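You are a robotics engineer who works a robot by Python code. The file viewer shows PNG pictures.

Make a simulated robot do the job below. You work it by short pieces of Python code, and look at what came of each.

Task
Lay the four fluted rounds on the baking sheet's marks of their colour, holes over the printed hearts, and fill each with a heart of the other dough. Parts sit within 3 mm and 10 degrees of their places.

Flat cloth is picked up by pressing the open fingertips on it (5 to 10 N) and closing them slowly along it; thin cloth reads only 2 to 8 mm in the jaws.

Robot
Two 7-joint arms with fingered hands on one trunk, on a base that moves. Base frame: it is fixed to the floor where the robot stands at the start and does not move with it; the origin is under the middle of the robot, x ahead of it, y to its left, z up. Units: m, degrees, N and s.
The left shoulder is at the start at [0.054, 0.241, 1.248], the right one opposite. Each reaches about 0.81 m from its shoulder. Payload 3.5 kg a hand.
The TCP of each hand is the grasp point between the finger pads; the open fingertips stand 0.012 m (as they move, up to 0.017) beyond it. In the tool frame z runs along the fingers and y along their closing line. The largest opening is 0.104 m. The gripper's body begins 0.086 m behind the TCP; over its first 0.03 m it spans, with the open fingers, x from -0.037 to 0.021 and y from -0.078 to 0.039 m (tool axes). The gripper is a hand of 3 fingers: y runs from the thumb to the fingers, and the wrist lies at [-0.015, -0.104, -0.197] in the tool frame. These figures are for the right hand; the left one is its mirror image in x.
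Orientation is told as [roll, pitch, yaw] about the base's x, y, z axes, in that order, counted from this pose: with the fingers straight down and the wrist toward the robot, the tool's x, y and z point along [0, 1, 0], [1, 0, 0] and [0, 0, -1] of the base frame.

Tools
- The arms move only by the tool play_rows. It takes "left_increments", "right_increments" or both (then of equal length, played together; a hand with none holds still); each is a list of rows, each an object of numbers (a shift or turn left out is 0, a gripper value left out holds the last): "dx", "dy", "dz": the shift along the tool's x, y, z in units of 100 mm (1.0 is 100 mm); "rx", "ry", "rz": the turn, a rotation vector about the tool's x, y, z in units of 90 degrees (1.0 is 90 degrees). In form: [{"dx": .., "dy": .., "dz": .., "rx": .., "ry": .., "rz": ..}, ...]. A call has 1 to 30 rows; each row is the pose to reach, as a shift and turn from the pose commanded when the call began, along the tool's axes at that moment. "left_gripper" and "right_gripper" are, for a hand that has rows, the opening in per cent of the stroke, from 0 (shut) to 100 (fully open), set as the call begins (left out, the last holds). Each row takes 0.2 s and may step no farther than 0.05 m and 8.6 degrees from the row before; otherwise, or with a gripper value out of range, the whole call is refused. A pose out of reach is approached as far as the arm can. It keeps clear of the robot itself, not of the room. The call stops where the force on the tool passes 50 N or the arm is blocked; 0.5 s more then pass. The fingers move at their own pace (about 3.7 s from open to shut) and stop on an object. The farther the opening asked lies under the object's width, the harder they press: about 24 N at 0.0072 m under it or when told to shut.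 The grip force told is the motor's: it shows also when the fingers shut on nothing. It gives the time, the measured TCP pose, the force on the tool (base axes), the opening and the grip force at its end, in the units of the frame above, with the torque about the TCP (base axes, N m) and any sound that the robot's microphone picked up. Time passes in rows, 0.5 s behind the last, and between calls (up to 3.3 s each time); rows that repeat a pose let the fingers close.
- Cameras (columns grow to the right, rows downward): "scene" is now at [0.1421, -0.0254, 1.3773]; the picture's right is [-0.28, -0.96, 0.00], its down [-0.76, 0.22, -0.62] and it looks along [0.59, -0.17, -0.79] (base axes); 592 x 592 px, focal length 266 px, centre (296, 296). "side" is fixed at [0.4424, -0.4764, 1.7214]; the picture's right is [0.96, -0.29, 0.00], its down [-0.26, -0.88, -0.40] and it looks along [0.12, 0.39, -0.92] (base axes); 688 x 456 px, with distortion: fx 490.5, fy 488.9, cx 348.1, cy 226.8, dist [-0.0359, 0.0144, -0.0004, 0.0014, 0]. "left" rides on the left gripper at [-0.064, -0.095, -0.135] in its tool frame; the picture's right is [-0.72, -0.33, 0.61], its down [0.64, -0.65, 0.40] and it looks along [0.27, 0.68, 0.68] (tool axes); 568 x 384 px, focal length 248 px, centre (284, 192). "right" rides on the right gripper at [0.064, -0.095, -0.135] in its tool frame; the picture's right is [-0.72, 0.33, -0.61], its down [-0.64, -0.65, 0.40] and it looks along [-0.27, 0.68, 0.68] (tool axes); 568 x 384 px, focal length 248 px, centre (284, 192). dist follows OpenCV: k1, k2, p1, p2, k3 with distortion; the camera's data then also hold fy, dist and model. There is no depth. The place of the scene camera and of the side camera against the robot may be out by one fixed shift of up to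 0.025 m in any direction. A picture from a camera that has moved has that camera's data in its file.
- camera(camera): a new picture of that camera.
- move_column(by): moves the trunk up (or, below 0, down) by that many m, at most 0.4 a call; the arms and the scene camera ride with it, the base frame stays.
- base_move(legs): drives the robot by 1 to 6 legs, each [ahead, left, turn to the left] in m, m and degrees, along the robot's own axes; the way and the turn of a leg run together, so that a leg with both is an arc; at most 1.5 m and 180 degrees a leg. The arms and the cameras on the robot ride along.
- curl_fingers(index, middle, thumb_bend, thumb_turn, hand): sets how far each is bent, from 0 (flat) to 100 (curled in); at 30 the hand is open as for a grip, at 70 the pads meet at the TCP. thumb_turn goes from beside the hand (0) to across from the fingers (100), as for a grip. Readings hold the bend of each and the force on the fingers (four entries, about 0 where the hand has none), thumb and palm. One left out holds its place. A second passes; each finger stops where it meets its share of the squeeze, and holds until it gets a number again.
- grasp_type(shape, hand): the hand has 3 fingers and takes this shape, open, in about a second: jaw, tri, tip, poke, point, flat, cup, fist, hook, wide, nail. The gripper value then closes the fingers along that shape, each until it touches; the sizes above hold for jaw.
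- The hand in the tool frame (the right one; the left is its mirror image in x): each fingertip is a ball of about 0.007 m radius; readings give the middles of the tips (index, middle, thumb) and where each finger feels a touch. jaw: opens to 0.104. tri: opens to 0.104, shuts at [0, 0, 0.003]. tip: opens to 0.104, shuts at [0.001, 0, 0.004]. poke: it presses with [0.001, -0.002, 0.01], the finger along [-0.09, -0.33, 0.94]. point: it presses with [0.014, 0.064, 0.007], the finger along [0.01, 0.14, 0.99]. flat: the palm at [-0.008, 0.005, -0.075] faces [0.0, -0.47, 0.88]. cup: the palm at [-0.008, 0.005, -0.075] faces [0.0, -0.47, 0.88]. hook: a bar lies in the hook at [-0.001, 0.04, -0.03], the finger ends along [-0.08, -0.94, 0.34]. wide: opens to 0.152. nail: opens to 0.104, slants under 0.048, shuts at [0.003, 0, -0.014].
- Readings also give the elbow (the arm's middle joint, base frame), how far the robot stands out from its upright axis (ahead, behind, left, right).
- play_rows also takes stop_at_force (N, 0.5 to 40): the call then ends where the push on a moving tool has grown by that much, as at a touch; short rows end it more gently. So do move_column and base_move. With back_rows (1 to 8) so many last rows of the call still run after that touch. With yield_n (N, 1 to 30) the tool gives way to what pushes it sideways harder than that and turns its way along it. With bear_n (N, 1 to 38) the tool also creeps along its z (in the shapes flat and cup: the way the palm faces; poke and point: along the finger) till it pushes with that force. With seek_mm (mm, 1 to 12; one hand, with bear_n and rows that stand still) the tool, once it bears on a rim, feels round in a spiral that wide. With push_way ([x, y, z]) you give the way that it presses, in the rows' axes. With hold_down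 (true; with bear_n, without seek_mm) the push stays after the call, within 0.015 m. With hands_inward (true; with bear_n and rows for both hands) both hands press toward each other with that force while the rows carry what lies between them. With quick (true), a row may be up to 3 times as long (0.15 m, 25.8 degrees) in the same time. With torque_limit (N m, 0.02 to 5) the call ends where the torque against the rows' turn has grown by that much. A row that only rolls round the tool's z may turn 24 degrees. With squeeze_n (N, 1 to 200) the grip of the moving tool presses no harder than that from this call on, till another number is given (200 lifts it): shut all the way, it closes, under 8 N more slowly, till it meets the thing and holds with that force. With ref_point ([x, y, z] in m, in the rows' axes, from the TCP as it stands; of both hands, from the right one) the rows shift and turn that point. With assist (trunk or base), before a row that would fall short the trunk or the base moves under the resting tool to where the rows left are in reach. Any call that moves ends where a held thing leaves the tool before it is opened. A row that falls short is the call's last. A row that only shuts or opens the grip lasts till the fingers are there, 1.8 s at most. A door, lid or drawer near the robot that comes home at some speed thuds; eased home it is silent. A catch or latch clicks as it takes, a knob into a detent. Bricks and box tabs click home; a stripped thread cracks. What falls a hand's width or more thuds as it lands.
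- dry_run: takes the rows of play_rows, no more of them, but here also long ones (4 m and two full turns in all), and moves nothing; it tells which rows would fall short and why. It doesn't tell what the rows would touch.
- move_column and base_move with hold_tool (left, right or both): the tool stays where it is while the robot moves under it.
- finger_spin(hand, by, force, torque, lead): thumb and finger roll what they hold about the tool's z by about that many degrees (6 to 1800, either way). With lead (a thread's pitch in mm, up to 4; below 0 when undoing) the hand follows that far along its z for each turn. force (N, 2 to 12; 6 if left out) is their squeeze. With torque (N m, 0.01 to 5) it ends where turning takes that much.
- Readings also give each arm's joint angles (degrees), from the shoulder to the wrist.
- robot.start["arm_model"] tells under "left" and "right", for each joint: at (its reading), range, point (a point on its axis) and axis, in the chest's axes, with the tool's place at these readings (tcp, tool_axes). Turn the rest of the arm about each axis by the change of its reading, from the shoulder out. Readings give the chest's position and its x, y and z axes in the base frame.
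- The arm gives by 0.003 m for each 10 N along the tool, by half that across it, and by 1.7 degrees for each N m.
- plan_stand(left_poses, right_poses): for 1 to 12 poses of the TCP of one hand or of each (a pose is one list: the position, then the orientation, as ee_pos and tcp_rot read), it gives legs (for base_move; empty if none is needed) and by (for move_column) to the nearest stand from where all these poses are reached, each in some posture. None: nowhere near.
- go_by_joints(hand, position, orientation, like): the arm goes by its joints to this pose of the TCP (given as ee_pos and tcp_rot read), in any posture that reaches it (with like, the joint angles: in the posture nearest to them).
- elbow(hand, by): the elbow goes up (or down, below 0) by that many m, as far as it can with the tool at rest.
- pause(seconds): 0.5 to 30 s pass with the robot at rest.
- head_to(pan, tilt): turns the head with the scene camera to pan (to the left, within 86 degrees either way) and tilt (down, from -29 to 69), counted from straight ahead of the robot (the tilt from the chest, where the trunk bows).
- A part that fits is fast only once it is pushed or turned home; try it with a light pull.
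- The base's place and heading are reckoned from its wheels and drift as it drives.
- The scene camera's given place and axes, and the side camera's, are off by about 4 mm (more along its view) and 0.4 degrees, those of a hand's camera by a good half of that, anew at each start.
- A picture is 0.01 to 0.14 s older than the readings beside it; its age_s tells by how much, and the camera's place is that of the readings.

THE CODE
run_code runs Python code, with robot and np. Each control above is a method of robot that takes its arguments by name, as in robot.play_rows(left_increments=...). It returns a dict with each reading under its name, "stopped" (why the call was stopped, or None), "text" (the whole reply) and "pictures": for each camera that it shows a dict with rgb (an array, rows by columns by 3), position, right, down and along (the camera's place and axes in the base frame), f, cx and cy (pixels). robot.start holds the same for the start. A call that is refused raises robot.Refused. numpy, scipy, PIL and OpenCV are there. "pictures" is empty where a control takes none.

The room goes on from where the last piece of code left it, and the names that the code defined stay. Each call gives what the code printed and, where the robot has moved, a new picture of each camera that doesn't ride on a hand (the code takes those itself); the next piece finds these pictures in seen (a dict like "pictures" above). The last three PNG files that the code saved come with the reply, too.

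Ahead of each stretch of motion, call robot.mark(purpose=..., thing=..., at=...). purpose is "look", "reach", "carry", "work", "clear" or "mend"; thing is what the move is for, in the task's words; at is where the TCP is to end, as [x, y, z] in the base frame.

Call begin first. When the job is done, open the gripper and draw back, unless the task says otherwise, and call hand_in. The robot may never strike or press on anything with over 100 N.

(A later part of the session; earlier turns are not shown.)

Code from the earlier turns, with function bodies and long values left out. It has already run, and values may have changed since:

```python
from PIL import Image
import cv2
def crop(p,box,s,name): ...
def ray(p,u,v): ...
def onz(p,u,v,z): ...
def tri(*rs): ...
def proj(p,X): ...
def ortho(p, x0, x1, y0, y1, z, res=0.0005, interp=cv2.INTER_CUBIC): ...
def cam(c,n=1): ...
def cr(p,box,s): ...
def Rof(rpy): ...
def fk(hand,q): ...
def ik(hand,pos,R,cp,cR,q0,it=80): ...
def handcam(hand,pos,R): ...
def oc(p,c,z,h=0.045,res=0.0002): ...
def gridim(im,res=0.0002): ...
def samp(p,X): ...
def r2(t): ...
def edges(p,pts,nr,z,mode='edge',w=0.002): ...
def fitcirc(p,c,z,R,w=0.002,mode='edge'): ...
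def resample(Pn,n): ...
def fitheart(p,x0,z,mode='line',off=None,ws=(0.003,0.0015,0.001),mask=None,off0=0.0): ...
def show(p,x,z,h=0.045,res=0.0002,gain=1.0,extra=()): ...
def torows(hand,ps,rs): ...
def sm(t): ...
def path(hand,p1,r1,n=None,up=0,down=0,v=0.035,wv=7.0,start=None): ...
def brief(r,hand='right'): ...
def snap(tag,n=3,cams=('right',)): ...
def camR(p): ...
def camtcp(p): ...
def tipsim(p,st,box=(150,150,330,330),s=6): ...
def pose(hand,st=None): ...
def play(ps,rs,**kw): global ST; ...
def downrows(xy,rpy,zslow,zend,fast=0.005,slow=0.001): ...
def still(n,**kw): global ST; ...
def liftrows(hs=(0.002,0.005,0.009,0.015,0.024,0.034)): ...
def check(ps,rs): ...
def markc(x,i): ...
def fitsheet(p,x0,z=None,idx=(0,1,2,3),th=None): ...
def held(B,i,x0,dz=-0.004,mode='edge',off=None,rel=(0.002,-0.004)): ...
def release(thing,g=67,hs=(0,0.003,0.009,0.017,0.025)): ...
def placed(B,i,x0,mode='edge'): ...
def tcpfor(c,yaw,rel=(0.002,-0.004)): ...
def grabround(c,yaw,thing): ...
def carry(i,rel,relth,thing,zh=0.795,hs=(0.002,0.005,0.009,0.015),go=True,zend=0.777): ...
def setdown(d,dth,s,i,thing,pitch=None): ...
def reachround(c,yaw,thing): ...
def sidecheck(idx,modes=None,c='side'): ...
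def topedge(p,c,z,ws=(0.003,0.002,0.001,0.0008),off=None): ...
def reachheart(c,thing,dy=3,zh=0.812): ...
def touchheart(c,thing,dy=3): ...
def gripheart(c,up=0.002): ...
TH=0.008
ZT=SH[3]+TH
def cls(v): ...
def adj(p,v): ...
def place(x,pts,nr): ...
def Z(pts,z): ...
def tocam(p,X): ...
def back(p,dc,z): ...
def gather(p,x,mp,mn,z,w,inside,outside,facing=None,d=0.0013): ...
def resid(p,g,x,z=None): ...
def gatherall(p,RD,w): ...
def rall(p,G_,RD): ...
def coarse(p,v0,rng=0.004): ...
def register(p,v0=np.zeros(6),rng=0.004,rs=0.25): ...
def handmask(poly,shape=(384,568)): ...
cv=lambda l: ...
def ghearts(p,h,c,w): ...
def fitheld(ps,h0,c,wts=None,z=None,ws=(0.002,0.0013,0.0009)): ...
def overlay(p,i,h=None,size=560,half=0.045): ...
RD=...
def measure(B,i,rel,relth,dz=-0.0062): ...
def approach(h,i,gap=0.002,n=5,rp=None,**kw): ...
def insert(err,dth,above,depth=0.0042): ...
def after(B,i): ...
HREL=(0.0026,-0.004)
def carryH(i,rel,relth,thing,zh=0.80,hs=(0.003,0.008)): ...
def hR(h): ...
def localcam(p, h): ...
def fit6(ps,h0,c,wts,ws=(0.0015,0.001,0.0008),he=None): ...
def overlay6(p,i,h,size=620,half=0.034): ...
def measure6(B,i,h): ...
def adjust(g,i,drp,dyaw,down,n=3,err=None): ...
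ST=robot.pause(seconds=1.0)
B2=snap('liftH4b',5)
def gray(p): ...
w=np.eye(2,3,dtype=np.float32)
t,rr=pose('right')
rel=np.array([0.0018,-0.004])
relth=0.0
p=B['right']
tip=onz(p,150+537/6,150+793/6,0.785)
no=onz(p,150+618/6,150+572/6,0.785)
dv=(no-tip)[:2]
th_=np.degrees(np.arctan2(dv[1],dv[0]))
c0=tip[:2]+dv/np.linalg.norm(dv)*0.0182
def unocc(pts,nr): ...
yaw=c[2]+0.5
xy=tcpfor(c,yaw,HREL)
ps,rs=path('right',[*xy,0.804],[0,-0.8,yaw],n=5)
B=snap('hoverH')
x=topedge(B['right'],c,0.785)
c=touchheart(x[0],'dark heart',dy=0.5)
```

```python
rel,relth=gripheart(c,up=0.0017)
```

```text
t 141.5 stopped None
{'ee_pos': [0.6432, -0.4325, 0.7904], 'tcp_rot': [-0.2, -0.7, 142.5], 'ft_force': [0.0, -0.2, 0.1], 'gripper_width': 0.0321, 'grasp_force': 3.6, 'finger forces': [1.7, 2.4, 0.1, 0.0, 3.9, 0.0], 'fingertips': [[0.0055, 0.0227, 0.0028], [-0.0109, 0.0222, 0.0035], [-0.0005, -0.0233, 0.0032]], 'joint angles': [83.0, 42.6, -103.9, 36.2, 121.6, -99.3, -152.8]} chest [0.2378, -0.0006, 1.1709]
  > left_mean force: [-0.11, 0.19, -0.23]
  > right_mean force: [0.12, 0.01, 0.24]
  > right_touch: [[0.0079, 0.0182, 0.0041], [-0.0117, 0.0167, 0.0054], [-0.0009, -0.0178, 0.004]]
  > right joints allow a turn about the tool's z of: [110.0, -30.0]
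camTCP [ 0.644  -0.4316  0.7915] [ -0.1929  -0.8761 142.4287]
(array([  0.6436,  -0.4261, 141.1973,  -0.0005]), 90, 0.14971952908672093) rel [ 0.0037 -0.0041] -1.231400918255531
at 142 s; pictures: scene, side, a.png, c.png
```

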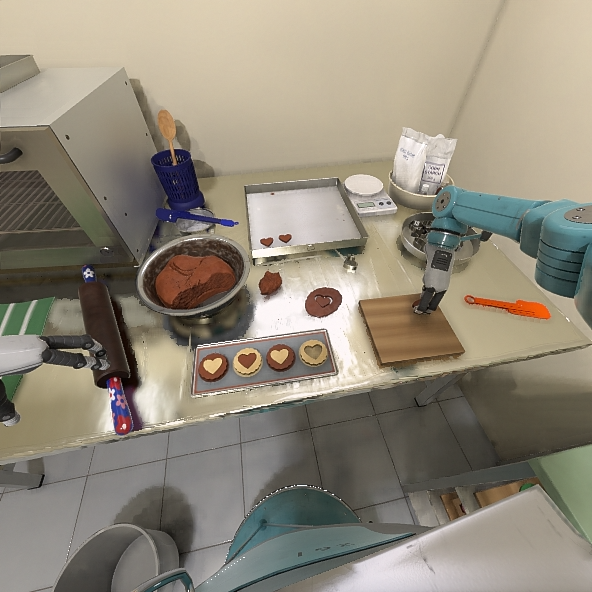

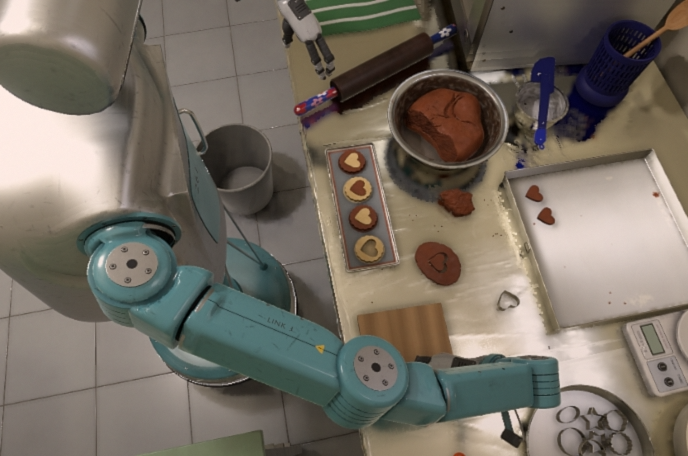

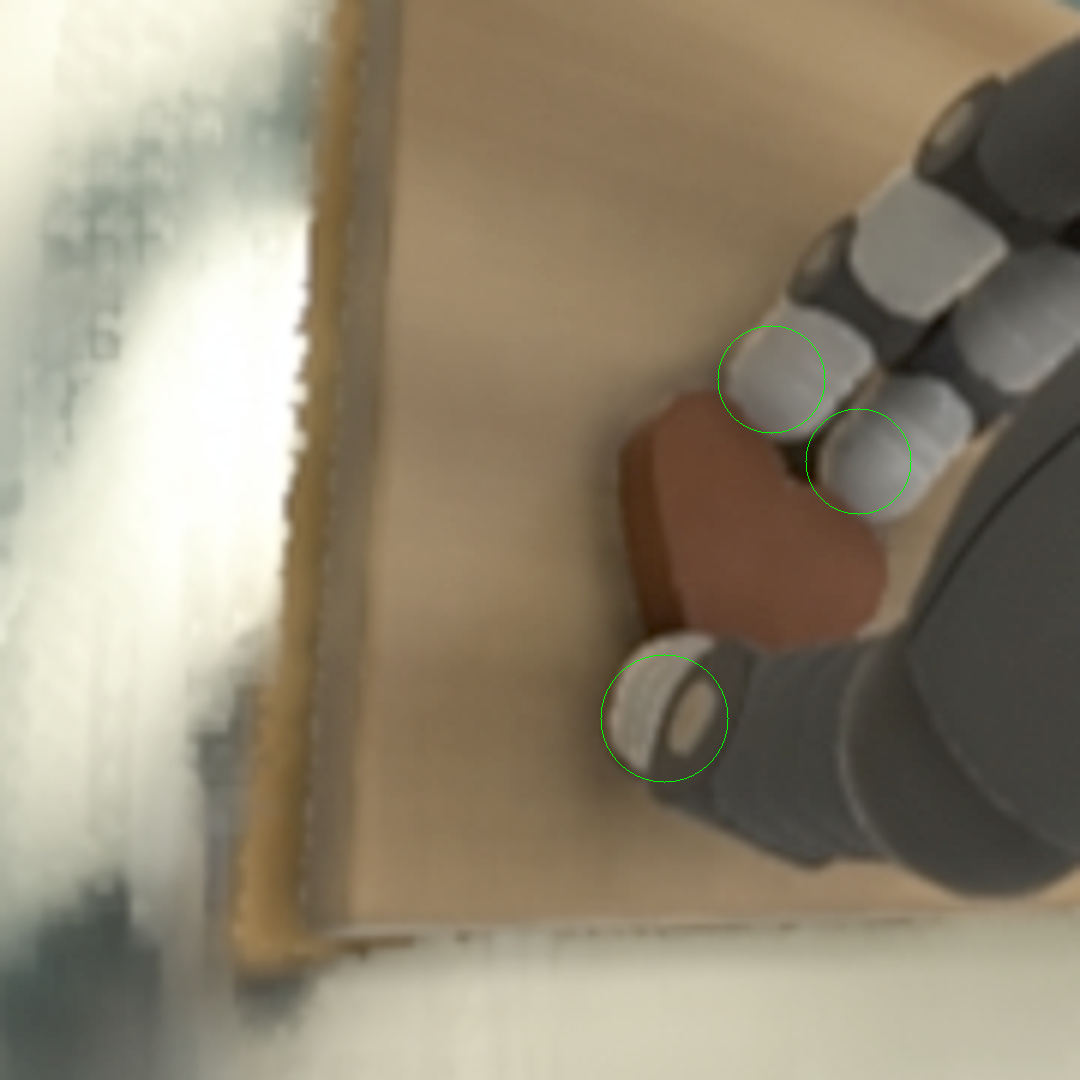

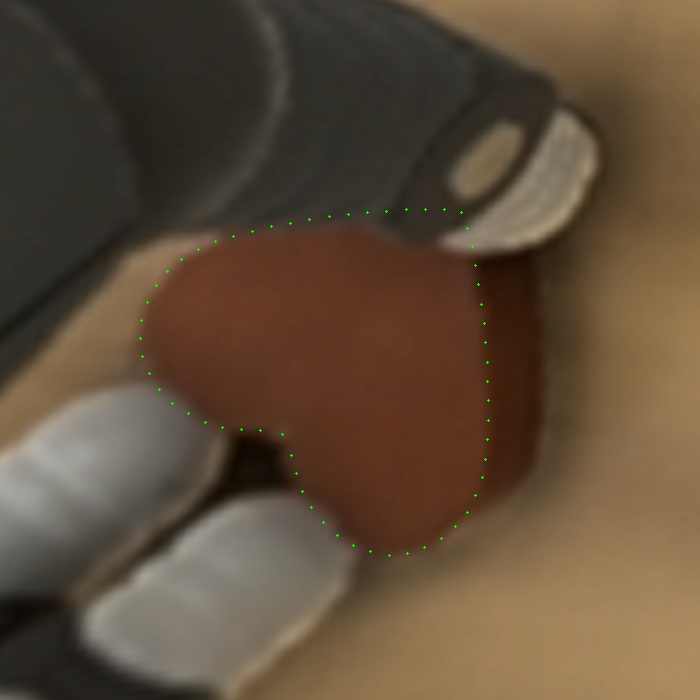

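```python
rel=np.array([0.003,-0.004]);relth=-0.8
yaw=RD[3][2]-relth;xy=tcpfor(RD[3],yaw,rel)-[0.0005,0.001]
ps,rs=liftrows((0.002,0.006,0.011))
p2,q2=path('right',[*xy,0.802],[0,-0.75,yaw],up=0.025,down=0.03,wv=7.8,n=27,start=(ps[-1],rs[-1]));ps+=p2;rs+=q2
assert check(ps,rs)
robot.mark(purpose='carry',thing='dark heart',at=[*xy,0.786])
play(ps,rs)
B=snap('hoverHm4',5,cams=('right','left','side'));Image.fromarray(tipsim(B['right'],ST)).save('a.png')
if ST['stopped'] is None:
    h,hr=measure(B,3,rel,relth,-0.0062);g=measure6(B,3,h)
```

```text
t 148.0 stopped None
{'ee_pos': [0.6017, -0.1409, 0.7998], 'tcp_rot': [-0.1, -1.0, -6.2], 'ft_force': [1.0, 0.8, 0.2], 'gripper_width': 0.0319, 'grasp_force': 3.4, 'finger forces': [1.6, 2.2, 0.1, 0.0, 3.9, 0.1], 'fingertips': [[0.0055, 0.0227, 0.0028], [-0.0109, 0.0222, 0.0035], [-0.0005, -0.0233, 0.0032]], 'joint angles': [69.6, 41.5, -97.2, 128.1, 18.1, -88.8, 98.8]} chest [0.238, -0.0003, 1.1701]
  > right_touch: [[0.0079, 0.0175, 0.0052], [-0.0116, 0.0168, 0.0048], [-0.0013, -0.017, 0.0036]]
  > right joints allow a turn about the tool's z of: [80.0, -70.0]
camTCP [ 0.6029 -0.1403  0.801 ] [-0.0942 -1.0707 -6.1295]
reg [(565, np.float64(0.09)), (669, np.float64(0.19)), (336, np.float64(0.1))] [ 1.7  0.9 -1.1]
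R fixed z err mm [ 1.97 -1.83] deg -0.5 bottom over top 12.81 dz -6.2 ([[41, 25, 30]], np.float64(0.155))
R free err mm [ 4.38 -3.13] deg -1.55 bottom over top 9.49 dz -9.52 ([[45, 25, 30]], np.float64(0.113))
L fixed err mm [ 1.44 -3.7 ] deg 0.02 bottom over top 12.81 dz -6.2 ([[14, 33, 14]], np.float64(0.217))
S fixed err mm [ 1.49 -1.36] deg 0.41 bottom over top 12.81 dz -6.2 ([[21, 3, 39]], np.float64(0.117))
all err mm [ 1.02 -1.45] deg -0.05 bottom over top 14.06 dz -4.95 ([[33, 24, 29], [14, 35, 12], [20, 5, 43]], np.float64(0.155))
R err [ 4.2  -2.98] above 9.75 yaw -1.7 tilt [0.  0.5] size [0.01] dz -9.26 [[44, 26, 30]] 0.137
RL err [ 1.37 -0.95] above 13.67 yaw 0.66 tilt [ 2.1 -0.4] size [-0.24 -0.1 ] dz -5.34 [[44, 24, 30], [16, 34, 10]] 0.185
RS err [ 1.65 -1.21] above 13.15 yaw 0.85 tilt [ 2.9 -0.6] size [-0.13  0.03] dz -5.87 [[43, 24, 30], [20, 0, 38]] 0.141
RLS err [ 1.5  -1.24] above 13.28 yaw 1.11 tilt [ 2.7 -0.4] size [-0.1  -0.1   0.01] dz -5.74 [[43, 24, 29], [16, 36, 10], [20, 0, 38]] 0.158
at 148 s; pictures: scene, side, a.png, b.png
```

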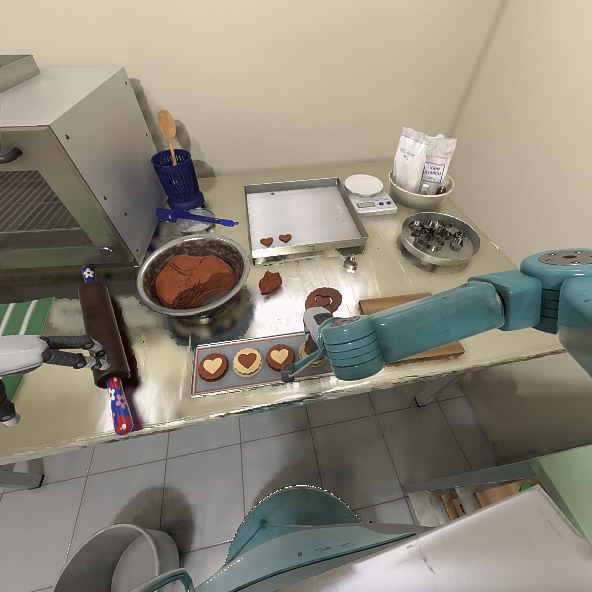

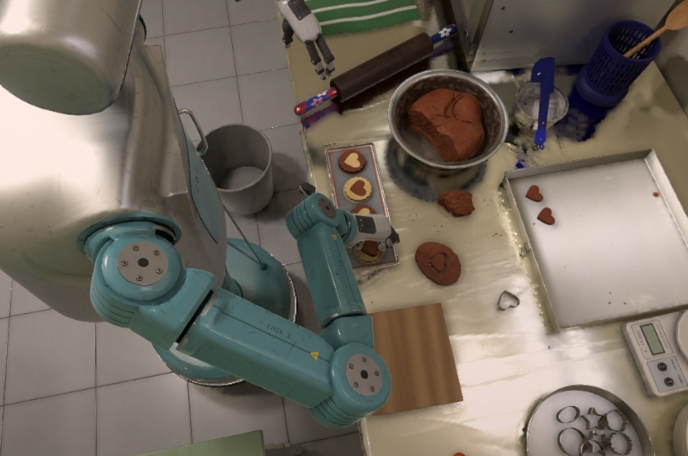

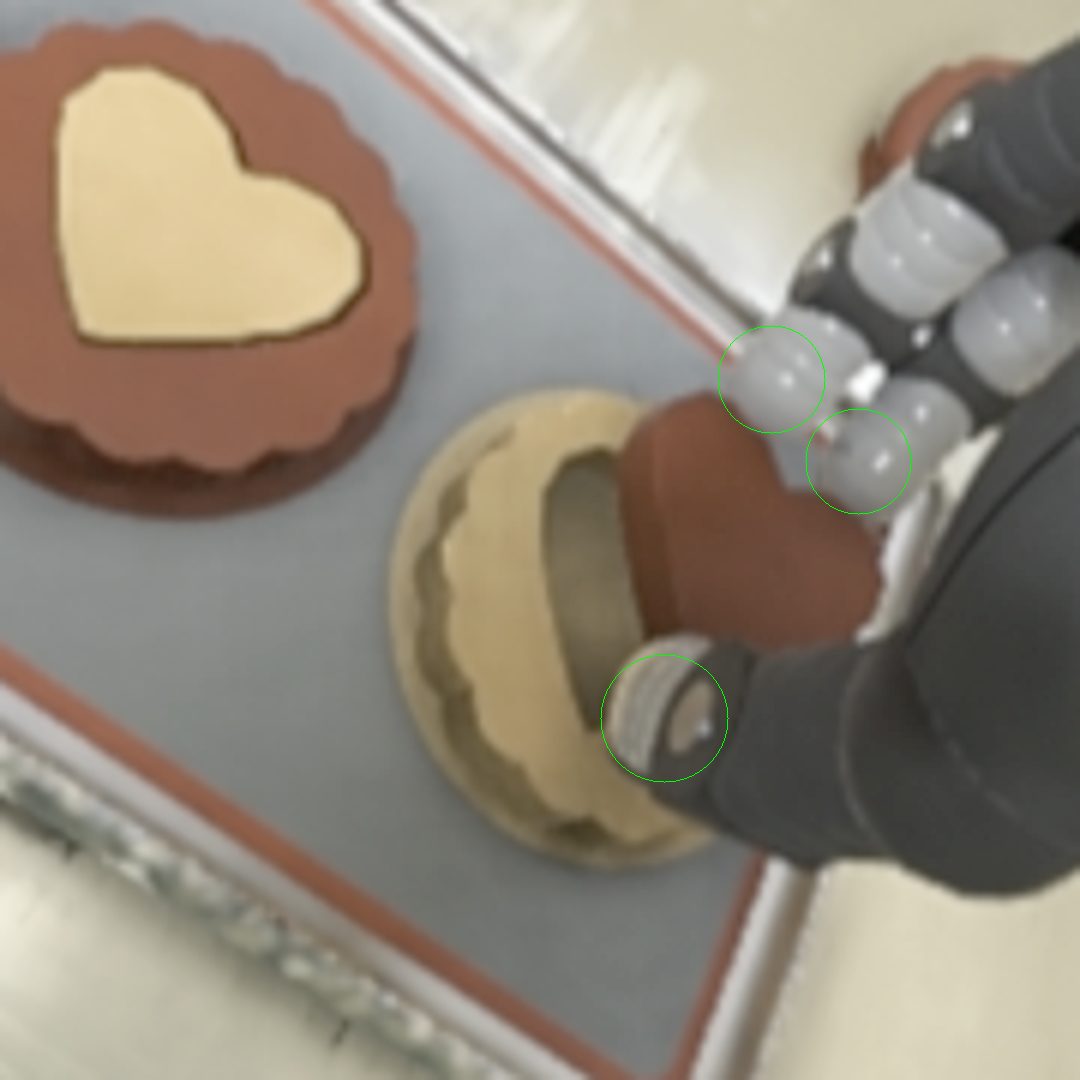

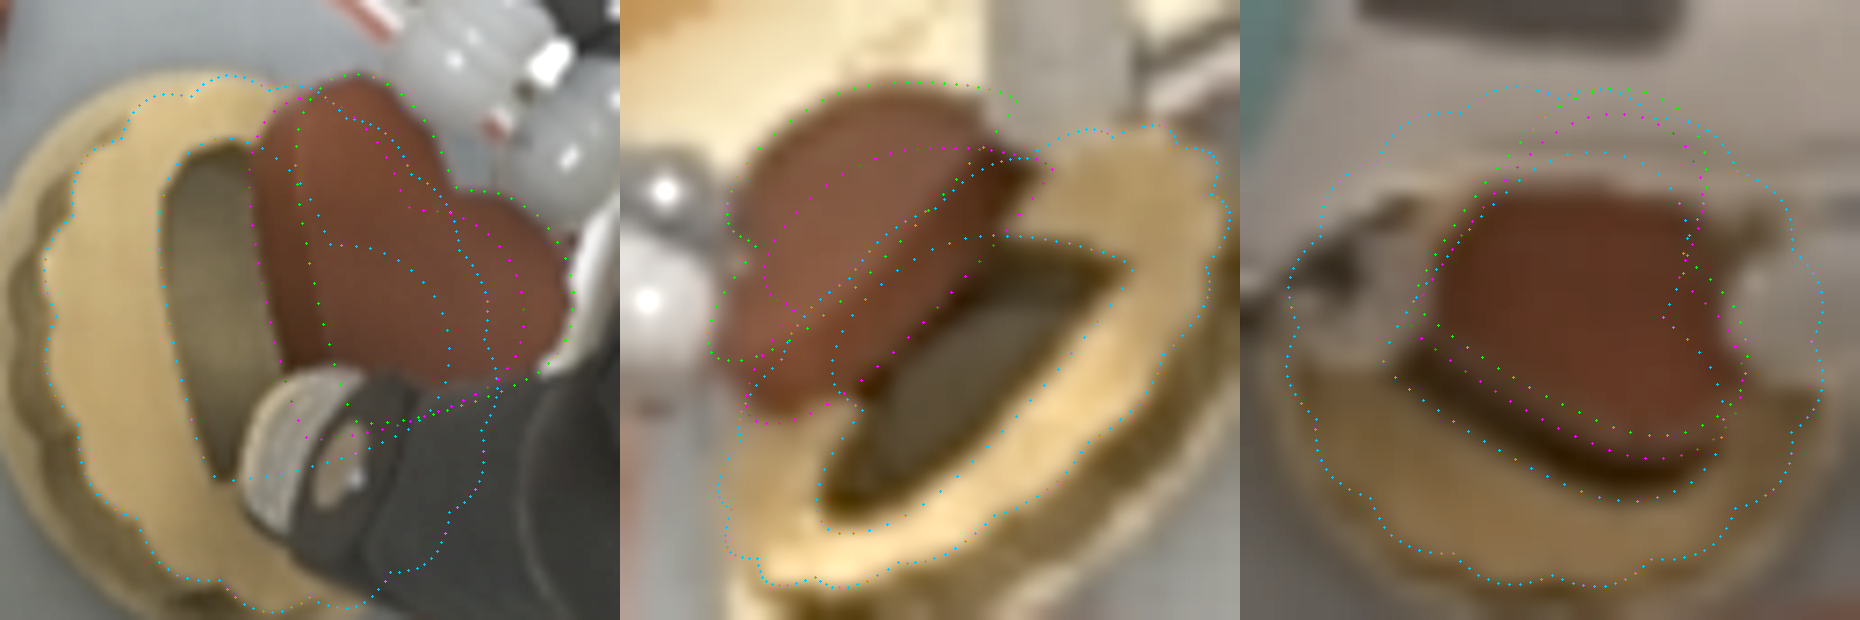

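```python
h2=np.array([RD[3][0]+0.0012,RD[3][1]-0.0013,ZT+TH+0.0136,RD[3][2]+0.4])
approach(h2,3,gap=0.002,n=5,rp=(-0.4,-0.6))
B=snap('nearHm4',5,cams=('right','left','side'));h,hr=measure(B,3,rel,relth,-0.0054);g=measure6(B,3,h)
```

```text
move [ -1.2   1.3 -11.6] [-0.31  0.47 -0.4 ]
t 149.3 stopped None
{'ee_pos': [0.6, -0.1394, 0.7881], 'tcp_rot': [-0.5, -0.4, -6.8], 'ft_force': [-0.2, -0.3, 0.6], 'gripper_width': 0.0319, 'grasp_force': 3.3, 'finger forces': [1.7, 2.3, 0.0, 0.0, 4.0, 0.1], 'fingertips': [[0.0055, 0.0227, 0.0028], [-0.0109, 0.0222, 0.0035], [-0.0005, -0.0233, 0.0032]], 'joint angles': [68.3, 40.4, -97.6, 126.2, 17.4, -88.5, 99.1]} chest [0.2379, -0.0003, 1.1702]
  > right_touch: [[0.0076, 0.0177, 0.0046], [-0.0121, 0.0166, 0.0049], [-0.0013, -0.0167, 0.0035]]
  > right joints allow a turn about the tool's z of: [80.0, -70.0]
camTCP [ 0.602  -0.1389  0.7881] [-0.4347 -0.4492 -6.584 ]
reg [(545, np.float64(0.1)), (612, np.float64(0.19)), (327, np.float64(0.14))] [1.6 1.1 0.4]
R fixed z err mm [ 0.23 -0.1 ] deg -0.74 bottom over top 2.4 dz -5.4 ([[41, 24, 15]], np.float64(0.338))
R free err mm [ 2.79 -1.7 ] deg -1.26 bottom over top -1.22 dz -9.02 ([[45, 25, 17]], np.float64(0.204))
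L fixed err mm [ 1.3  -0.09] deg -1.19 bottom over top 2.4 dz -5.4 ([[28, 33, 3]], np.float64(0.301))
S fixed err mm [-2.28 -2.31] deg 6.9 bottom over top 2.4 dz -5.4 ([[13, 0, 4]], np.float64(0.178))
all err mm [ 0.12 -0.03] deg -0.98 bottom over top 2.61 dz -5.19 ([[38, 25, 20], [28, 32, 1], [14, 1, 6]], np.float64(0.29))
R err [ 2.12 -1.11] above -0.26 yaw -1.65 tilt [0.2 1.5] size [0.01] dz -8.07 [[45, 24, 12]] 0.184
RL err [0.54 0.16] above 1.94 yaw -0.52 tilt [1.6 1.5] size [-0.05 -0.12] dz -5.86 [[45, 24, 12], [31, 31, 0]] 0.178
RS err [0.16 0.38] above 2.31 yaw 0.05 tilt [2.3 0.8] size [-0.02  0.05] dz -5.5 [[45, 24, 13], [10, 2, 4]] 0.193
RLS err [0.5  0.26] above 2.01 yaw -0.83 tilt [1.5 1.6] size [-0.06 -0.14  0.09] dz -5.79 [[46, 25, 14], [32, 31, 0], [10, 2, 4]] 0.186
at 149 s; pictures: scene, side, b.png
```

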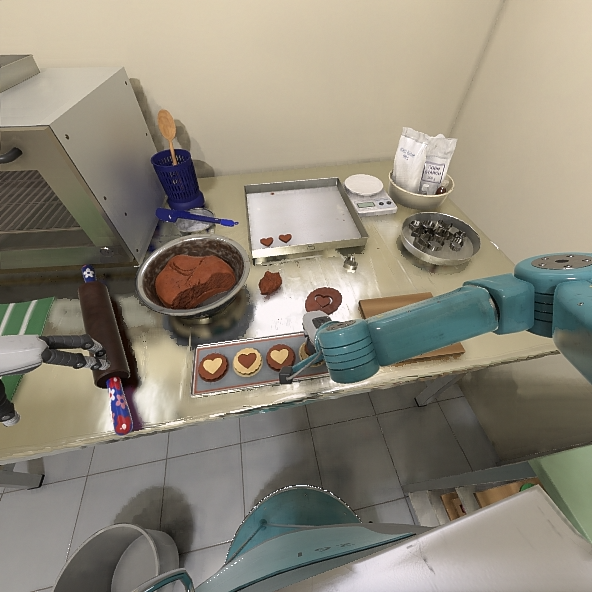

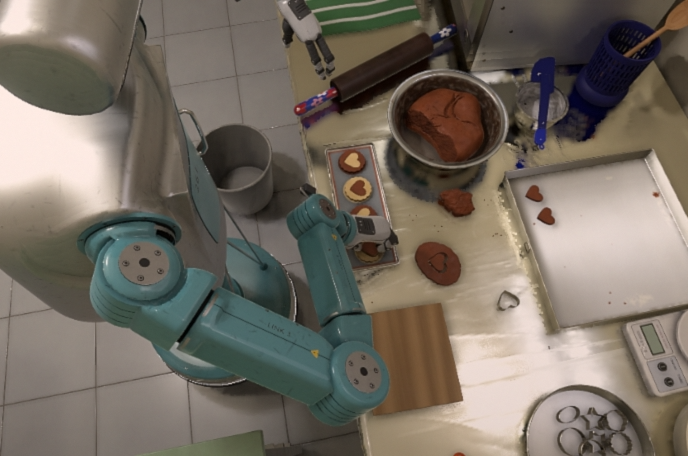

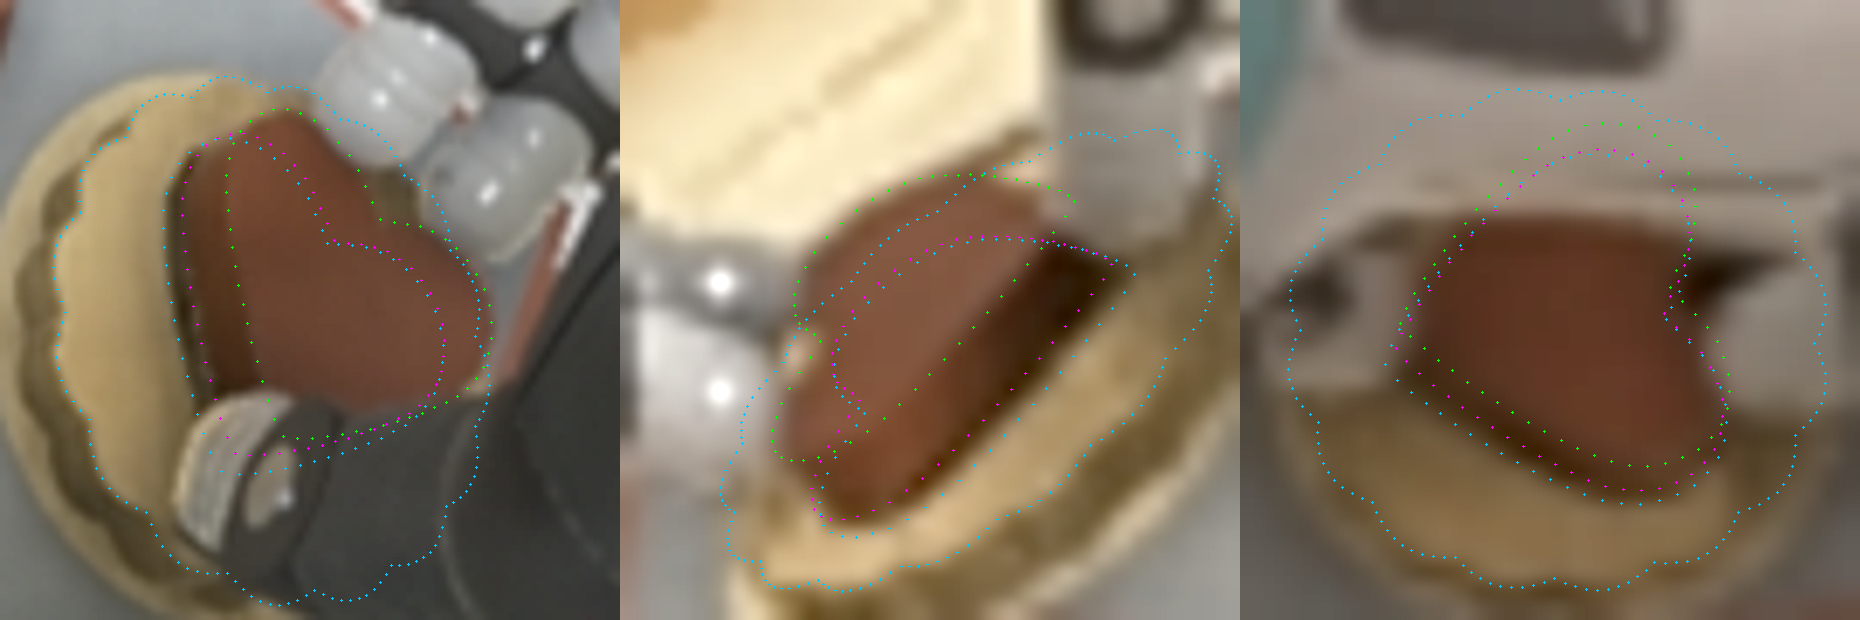

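```python
insert((0.3,0.15),-0.4,2.1,depth=0.0045)
B=snap('inHm4',5,cams=('right','left','side'))
g=measure6(B,3,[*RD[3][:2],ZT+TH-0.0007,RD[3][2]]);Image.fromarray(tipsim(B['right'],ST)).save('a.png')
```

```text
t 151.8 stopped stopped in row 10 (right hand): the force on the tool changed by as much as was asked; the commanded pose now lies on the row's line, as far along as the tool got
{'ee_pos': [0.5992, -0.1388, 0.7854], 'tcp_rot': [-0.5, -0.4, -6.1], 'ft_force': [0.0, 0.5, 1.5], 'gripper_width': 0.0319, 'grasp_force': 3.7, 'finger forces': [1.6, 2.2, 0.1, 0.0, 4.8, 0.1], 'fingertips': [[0.0055, 0.0227, 0.0028], [-0.0109, 0.0222, 0.0035], [-0.0005, -0.0233, 0.0032]], 'joint angles': [67.9, 40.6, -97.8, 126.1, 16.8, -87.9, 98.8]} chest [0.2378, -0.0003, 1.1702]
  > right_touch: [[0.0079, 0.0164, 0.0039], [-0.0118, 0.0169, 0.0054], [-0.0005, -0.019, 0.0056]]
  > right joints allow a turn about the tool's z of: [80.0, -70.0]
  > stopped in row 10 (right hand): the force on the tool changed by as much as was asked; the commanded pose now lies on the row's line, as far along as the tool got
camTCP [ 0.5998 -0.1391  0.786 ] [-0.4877 -0.4164 -6.1585]
R err [ 0.85 -1.45] above -3.62 yaw -1.06 tilt [0.1 1.8] size [0.06] dz -8.45 [[49, 25, 10]] 0.126
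RL err [-0.95  0.09] above -0.86 yaw -0.83 tilt [0.5 1.6] size [-0.19 -0.07] dz -5.69 [[42, 24, 12], [30, 30, 0]] 0.113
RS err [-1.2   0.21] above -0.55 yaw -1.05 tilt [-0.1  2.1] size [-0.23  0.  ] dz -5.38 [[48, 25, 10], [11, 24, 40]] 0.164
RLS err [-1.03  0.2 ] above -0.71 yaw -1.23 tilt [0.  1.8] size [-0.25 -0.1   0.  ] dz -5.53 [[45, 24, 14], [32, 30, 0], [12, 25, 40]] 0.139
at 152 s; pictures: scene, side, b.png, a.png
```

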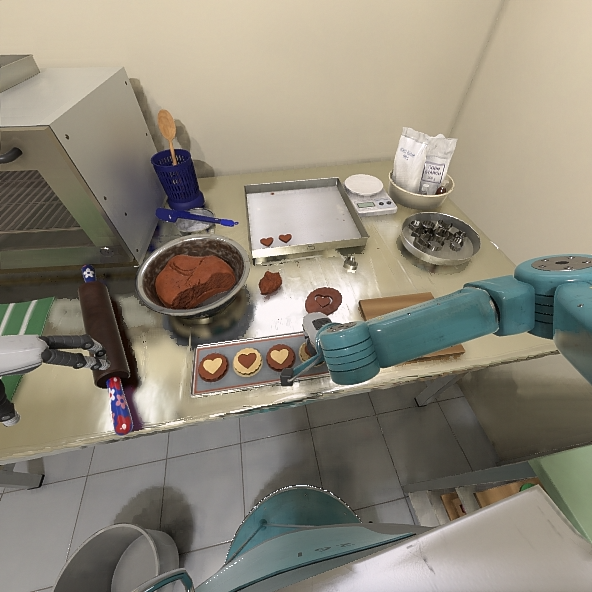

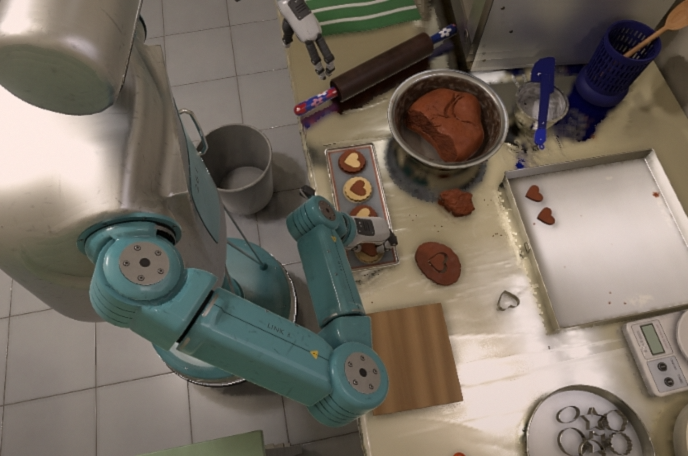

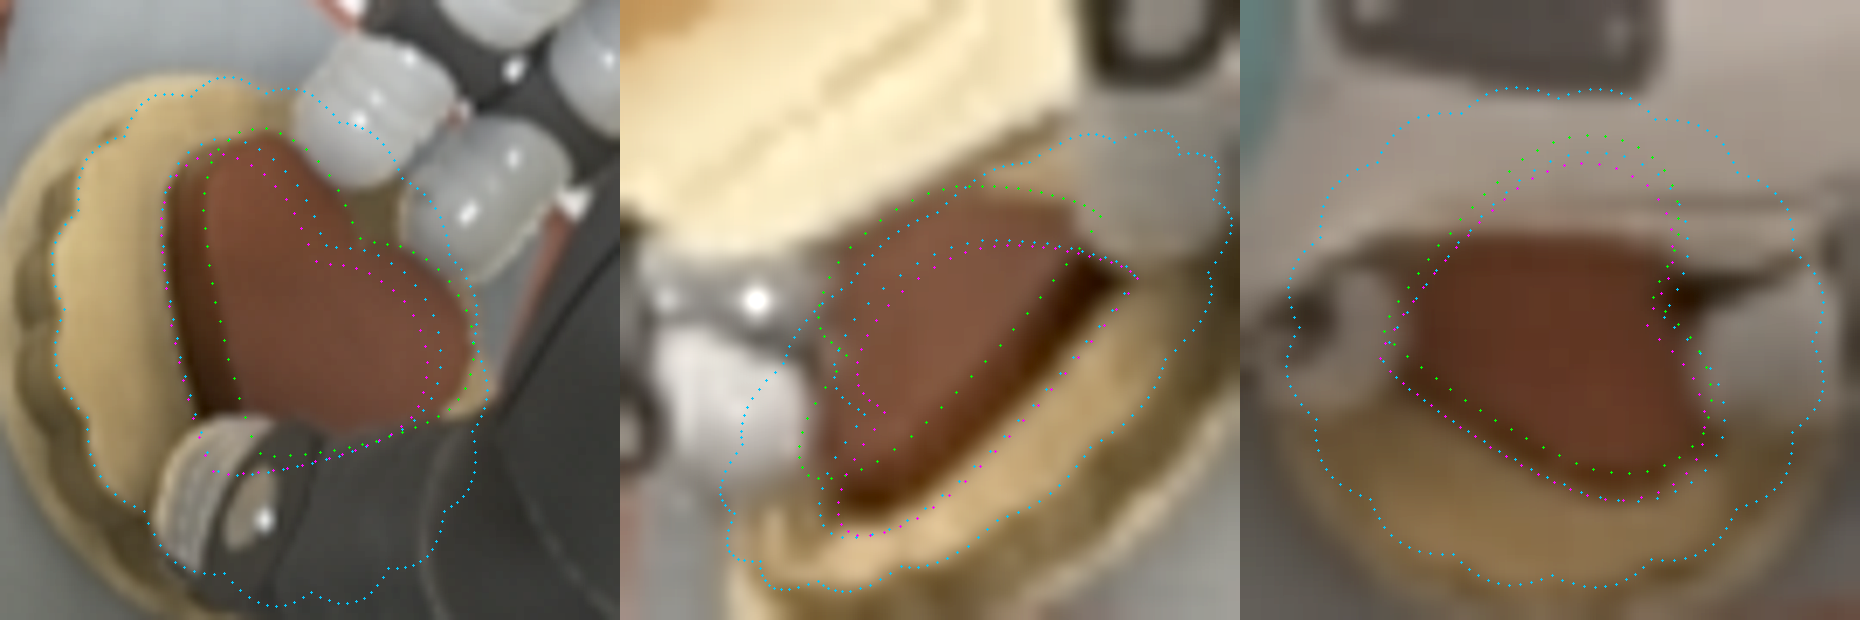

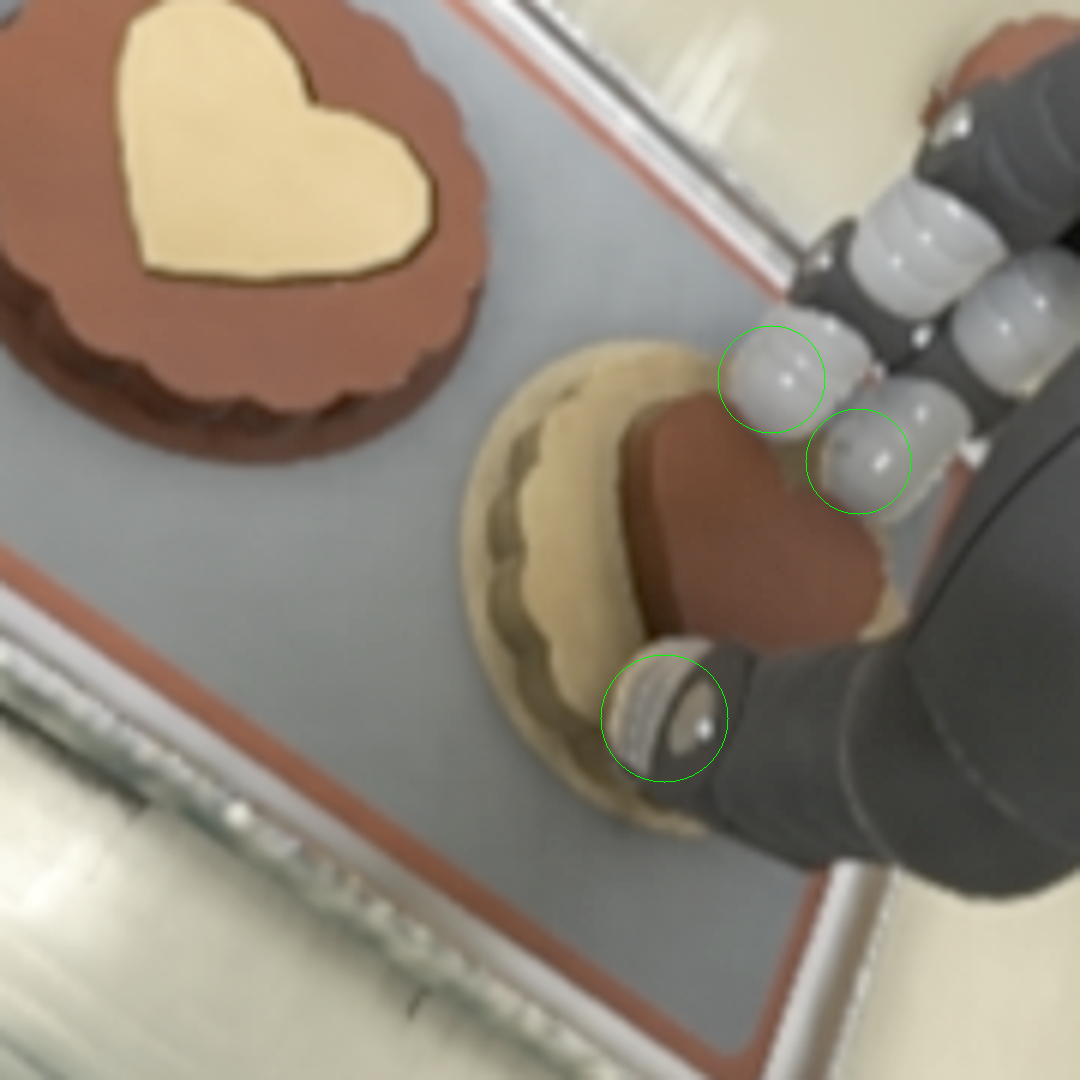

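```python
t,rr=pose('right')
play([t+[0.0004,0,0.0003],t+[0.0008,-0.0002,0.0003],t+[0.0008,-0.0002,0.0003]],[rr+[0,0,0.3]]*3)
B=snap('in2Hm4',5,cams=('right','left','side'))
g=measure6(B,3,[*RD[3][:2],ZT+TH-0.0005,RD[3][2]]);Image.fromarray(tipsim(B['right'],ST)).save('a.png')
```

```text
t 152.4 stopped None
{'ee_pos': [0.5998, -0.1394, 0.7843], 'tcp_rot': [-0.5, -0.4, -6.1], 'ft_force': [0.6, 0.0, 0.4], 'gripper_width': 0.0319, 'grasp_force': 3.6, 'finger forces': [1.6, 2.2, 0.1, 0.0, 4.2, 0.1], 'fingertips': [[0.0055, 0.0227, 0.0028], [-0.0109, 0.0222, 0.0035], [-0.0005, -0.0233, 0.0032]], 'joint angles': [68.0, 40.7, -97.7, 126.0, 16.9, -87.7, 98.7]} chest [0.2378, -0.0003, 1.1702]
  > right_touch: [[0.0073, 0.0172, 0.0051], [-0.0123, 0.0171, 0.0052], [-0.0014, -0.0177, 0.0053]]
  > right joints allow a turn about the tool's z of: [80.0, -70.0]
camTCP [ 0.6014 -0.1398  0.7853] [-0.3654 -0.4385 -6.0525]
R err [-1.06  0.48] above 0.12 yaw 2.18 tilt [3.1 0.8] size [-0.] dz -4.64 [[47, 25, 2]] 0.156
RL err [-0.14 -0.18] above -1.05 yaw 1.0 tilt [1.7 1.2] size [-0.03 -0.05] dz -5.81 [[48, 25, 2], [24, 31, 0]] 0.142
RS err [-0.26 -0.1 ] above -0.91 yaw 0.93 tilt [1.5 1.9] size [-0.    0.05] dz -5.66 [[48, 24, 2], [8, 16, 38]] 0.171
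RLS err [-0.17 -0.12] above -0.98 yaw 0.78 tilt [1.4 1.6] size [-0.05 -0.07  0.04] dz -5.73 [[48, 25, 2], [25, 29, 0], [7, 17, 39]] 0.139
at 152 s; pictures: scene, side, b.png, a.png
```

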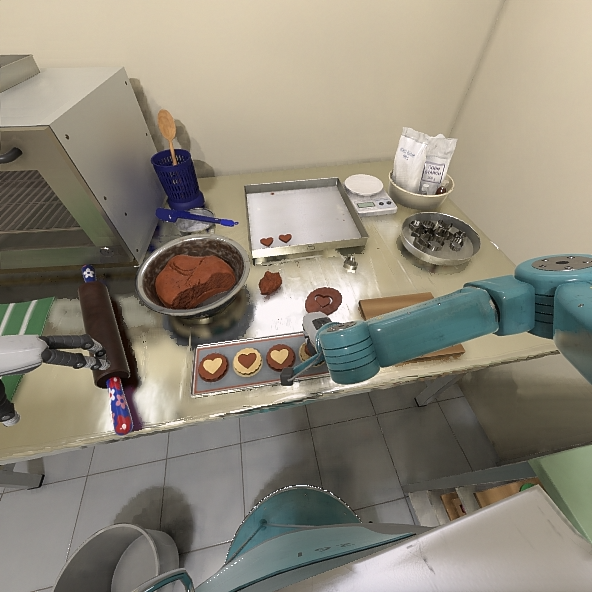

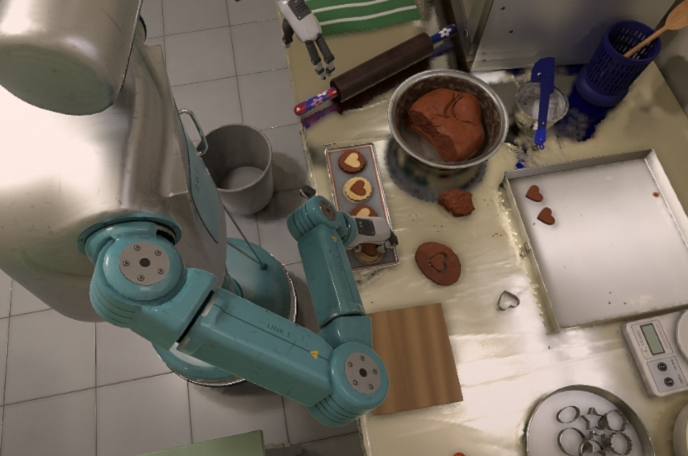

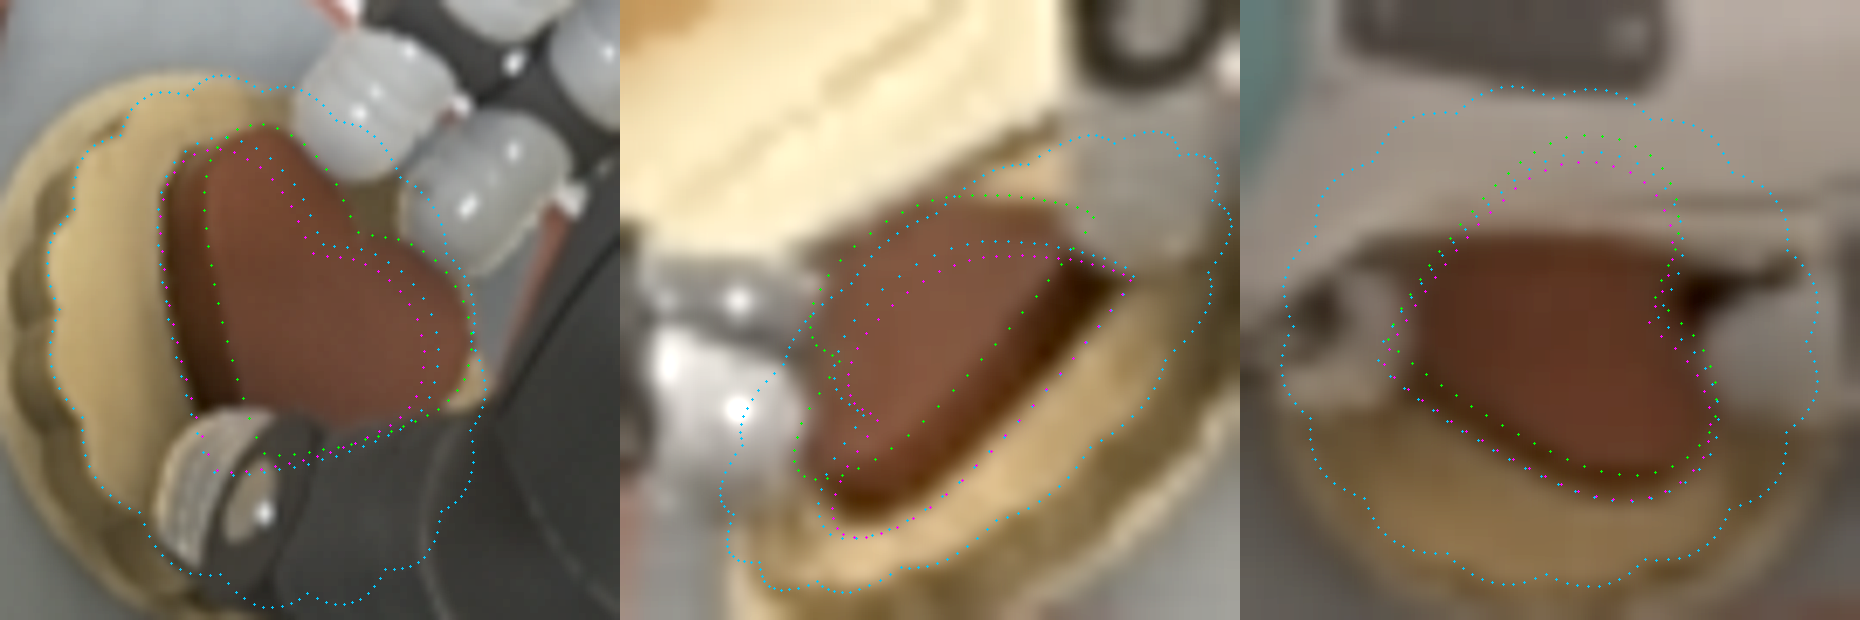

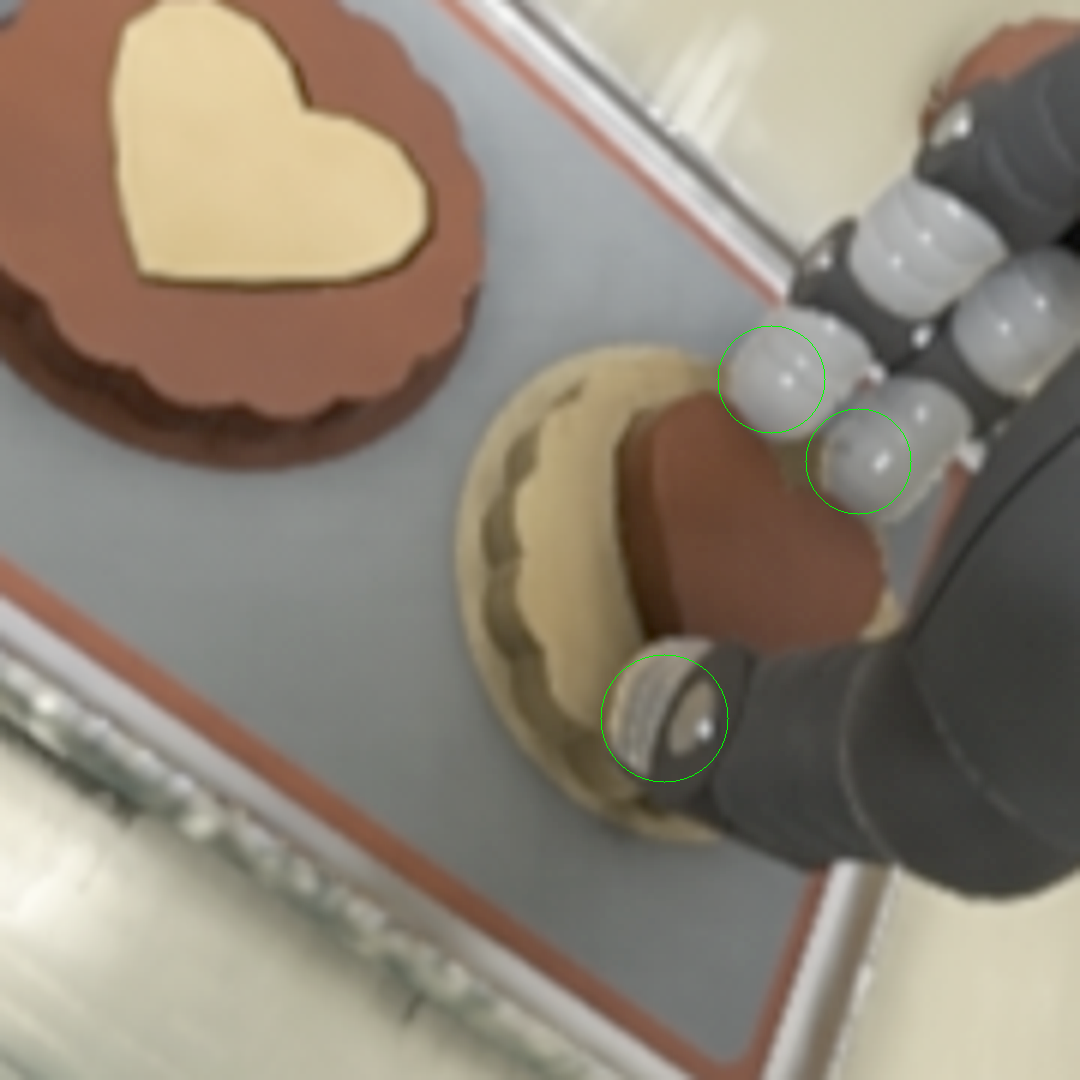

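```python
release('dark heart',g=37,hs=(0.0007,0.001,0.0014,0.004,0.01,0.018,0.025))
B=snap('relHm4',5,cams=('right','left','side'));Image.fromarray(tipsim(B['right'],ST)).save('a.png');crop(B['left'],(285,15,395,125),8,'b.png')
after(B,3)
```

```text
t 154.9 stopped None
{'ee_pos': [0.5993, -0.1392, 0.8109], 'tcp_rot': [-0.5, -0.5, -6.2], 'ft_force': [0.2, 0.9, 0.1], 'gripper_width': 0.0368, 'grasp_force': 0.1, 'finger forces': [0.1, 0.1, 0.1, 0.1, 0.1, 0.0], 'fingertips': [[0.0051, 0.0275, 0.0042], [-0.0127, 0.0259, 0.0042], [0.0, -0.0271, 0.0036]], 'joint angles': [69.9, 41.4, -95.3, 129.2, 20.2, -90.6, 97.5]} chest [0.2379, -0.0003, 1.1702]
  > right joints allow a turn about the tool's z of: [80.0, -70.0]
camTCP [ 0.6015 -0.139   0.8117] [-0.5209 -0.4478 -6.1425]
round 3 [-0.72 -0.47] 0.17
at 155 s; pictures: scene, side, a.png, b.png
```

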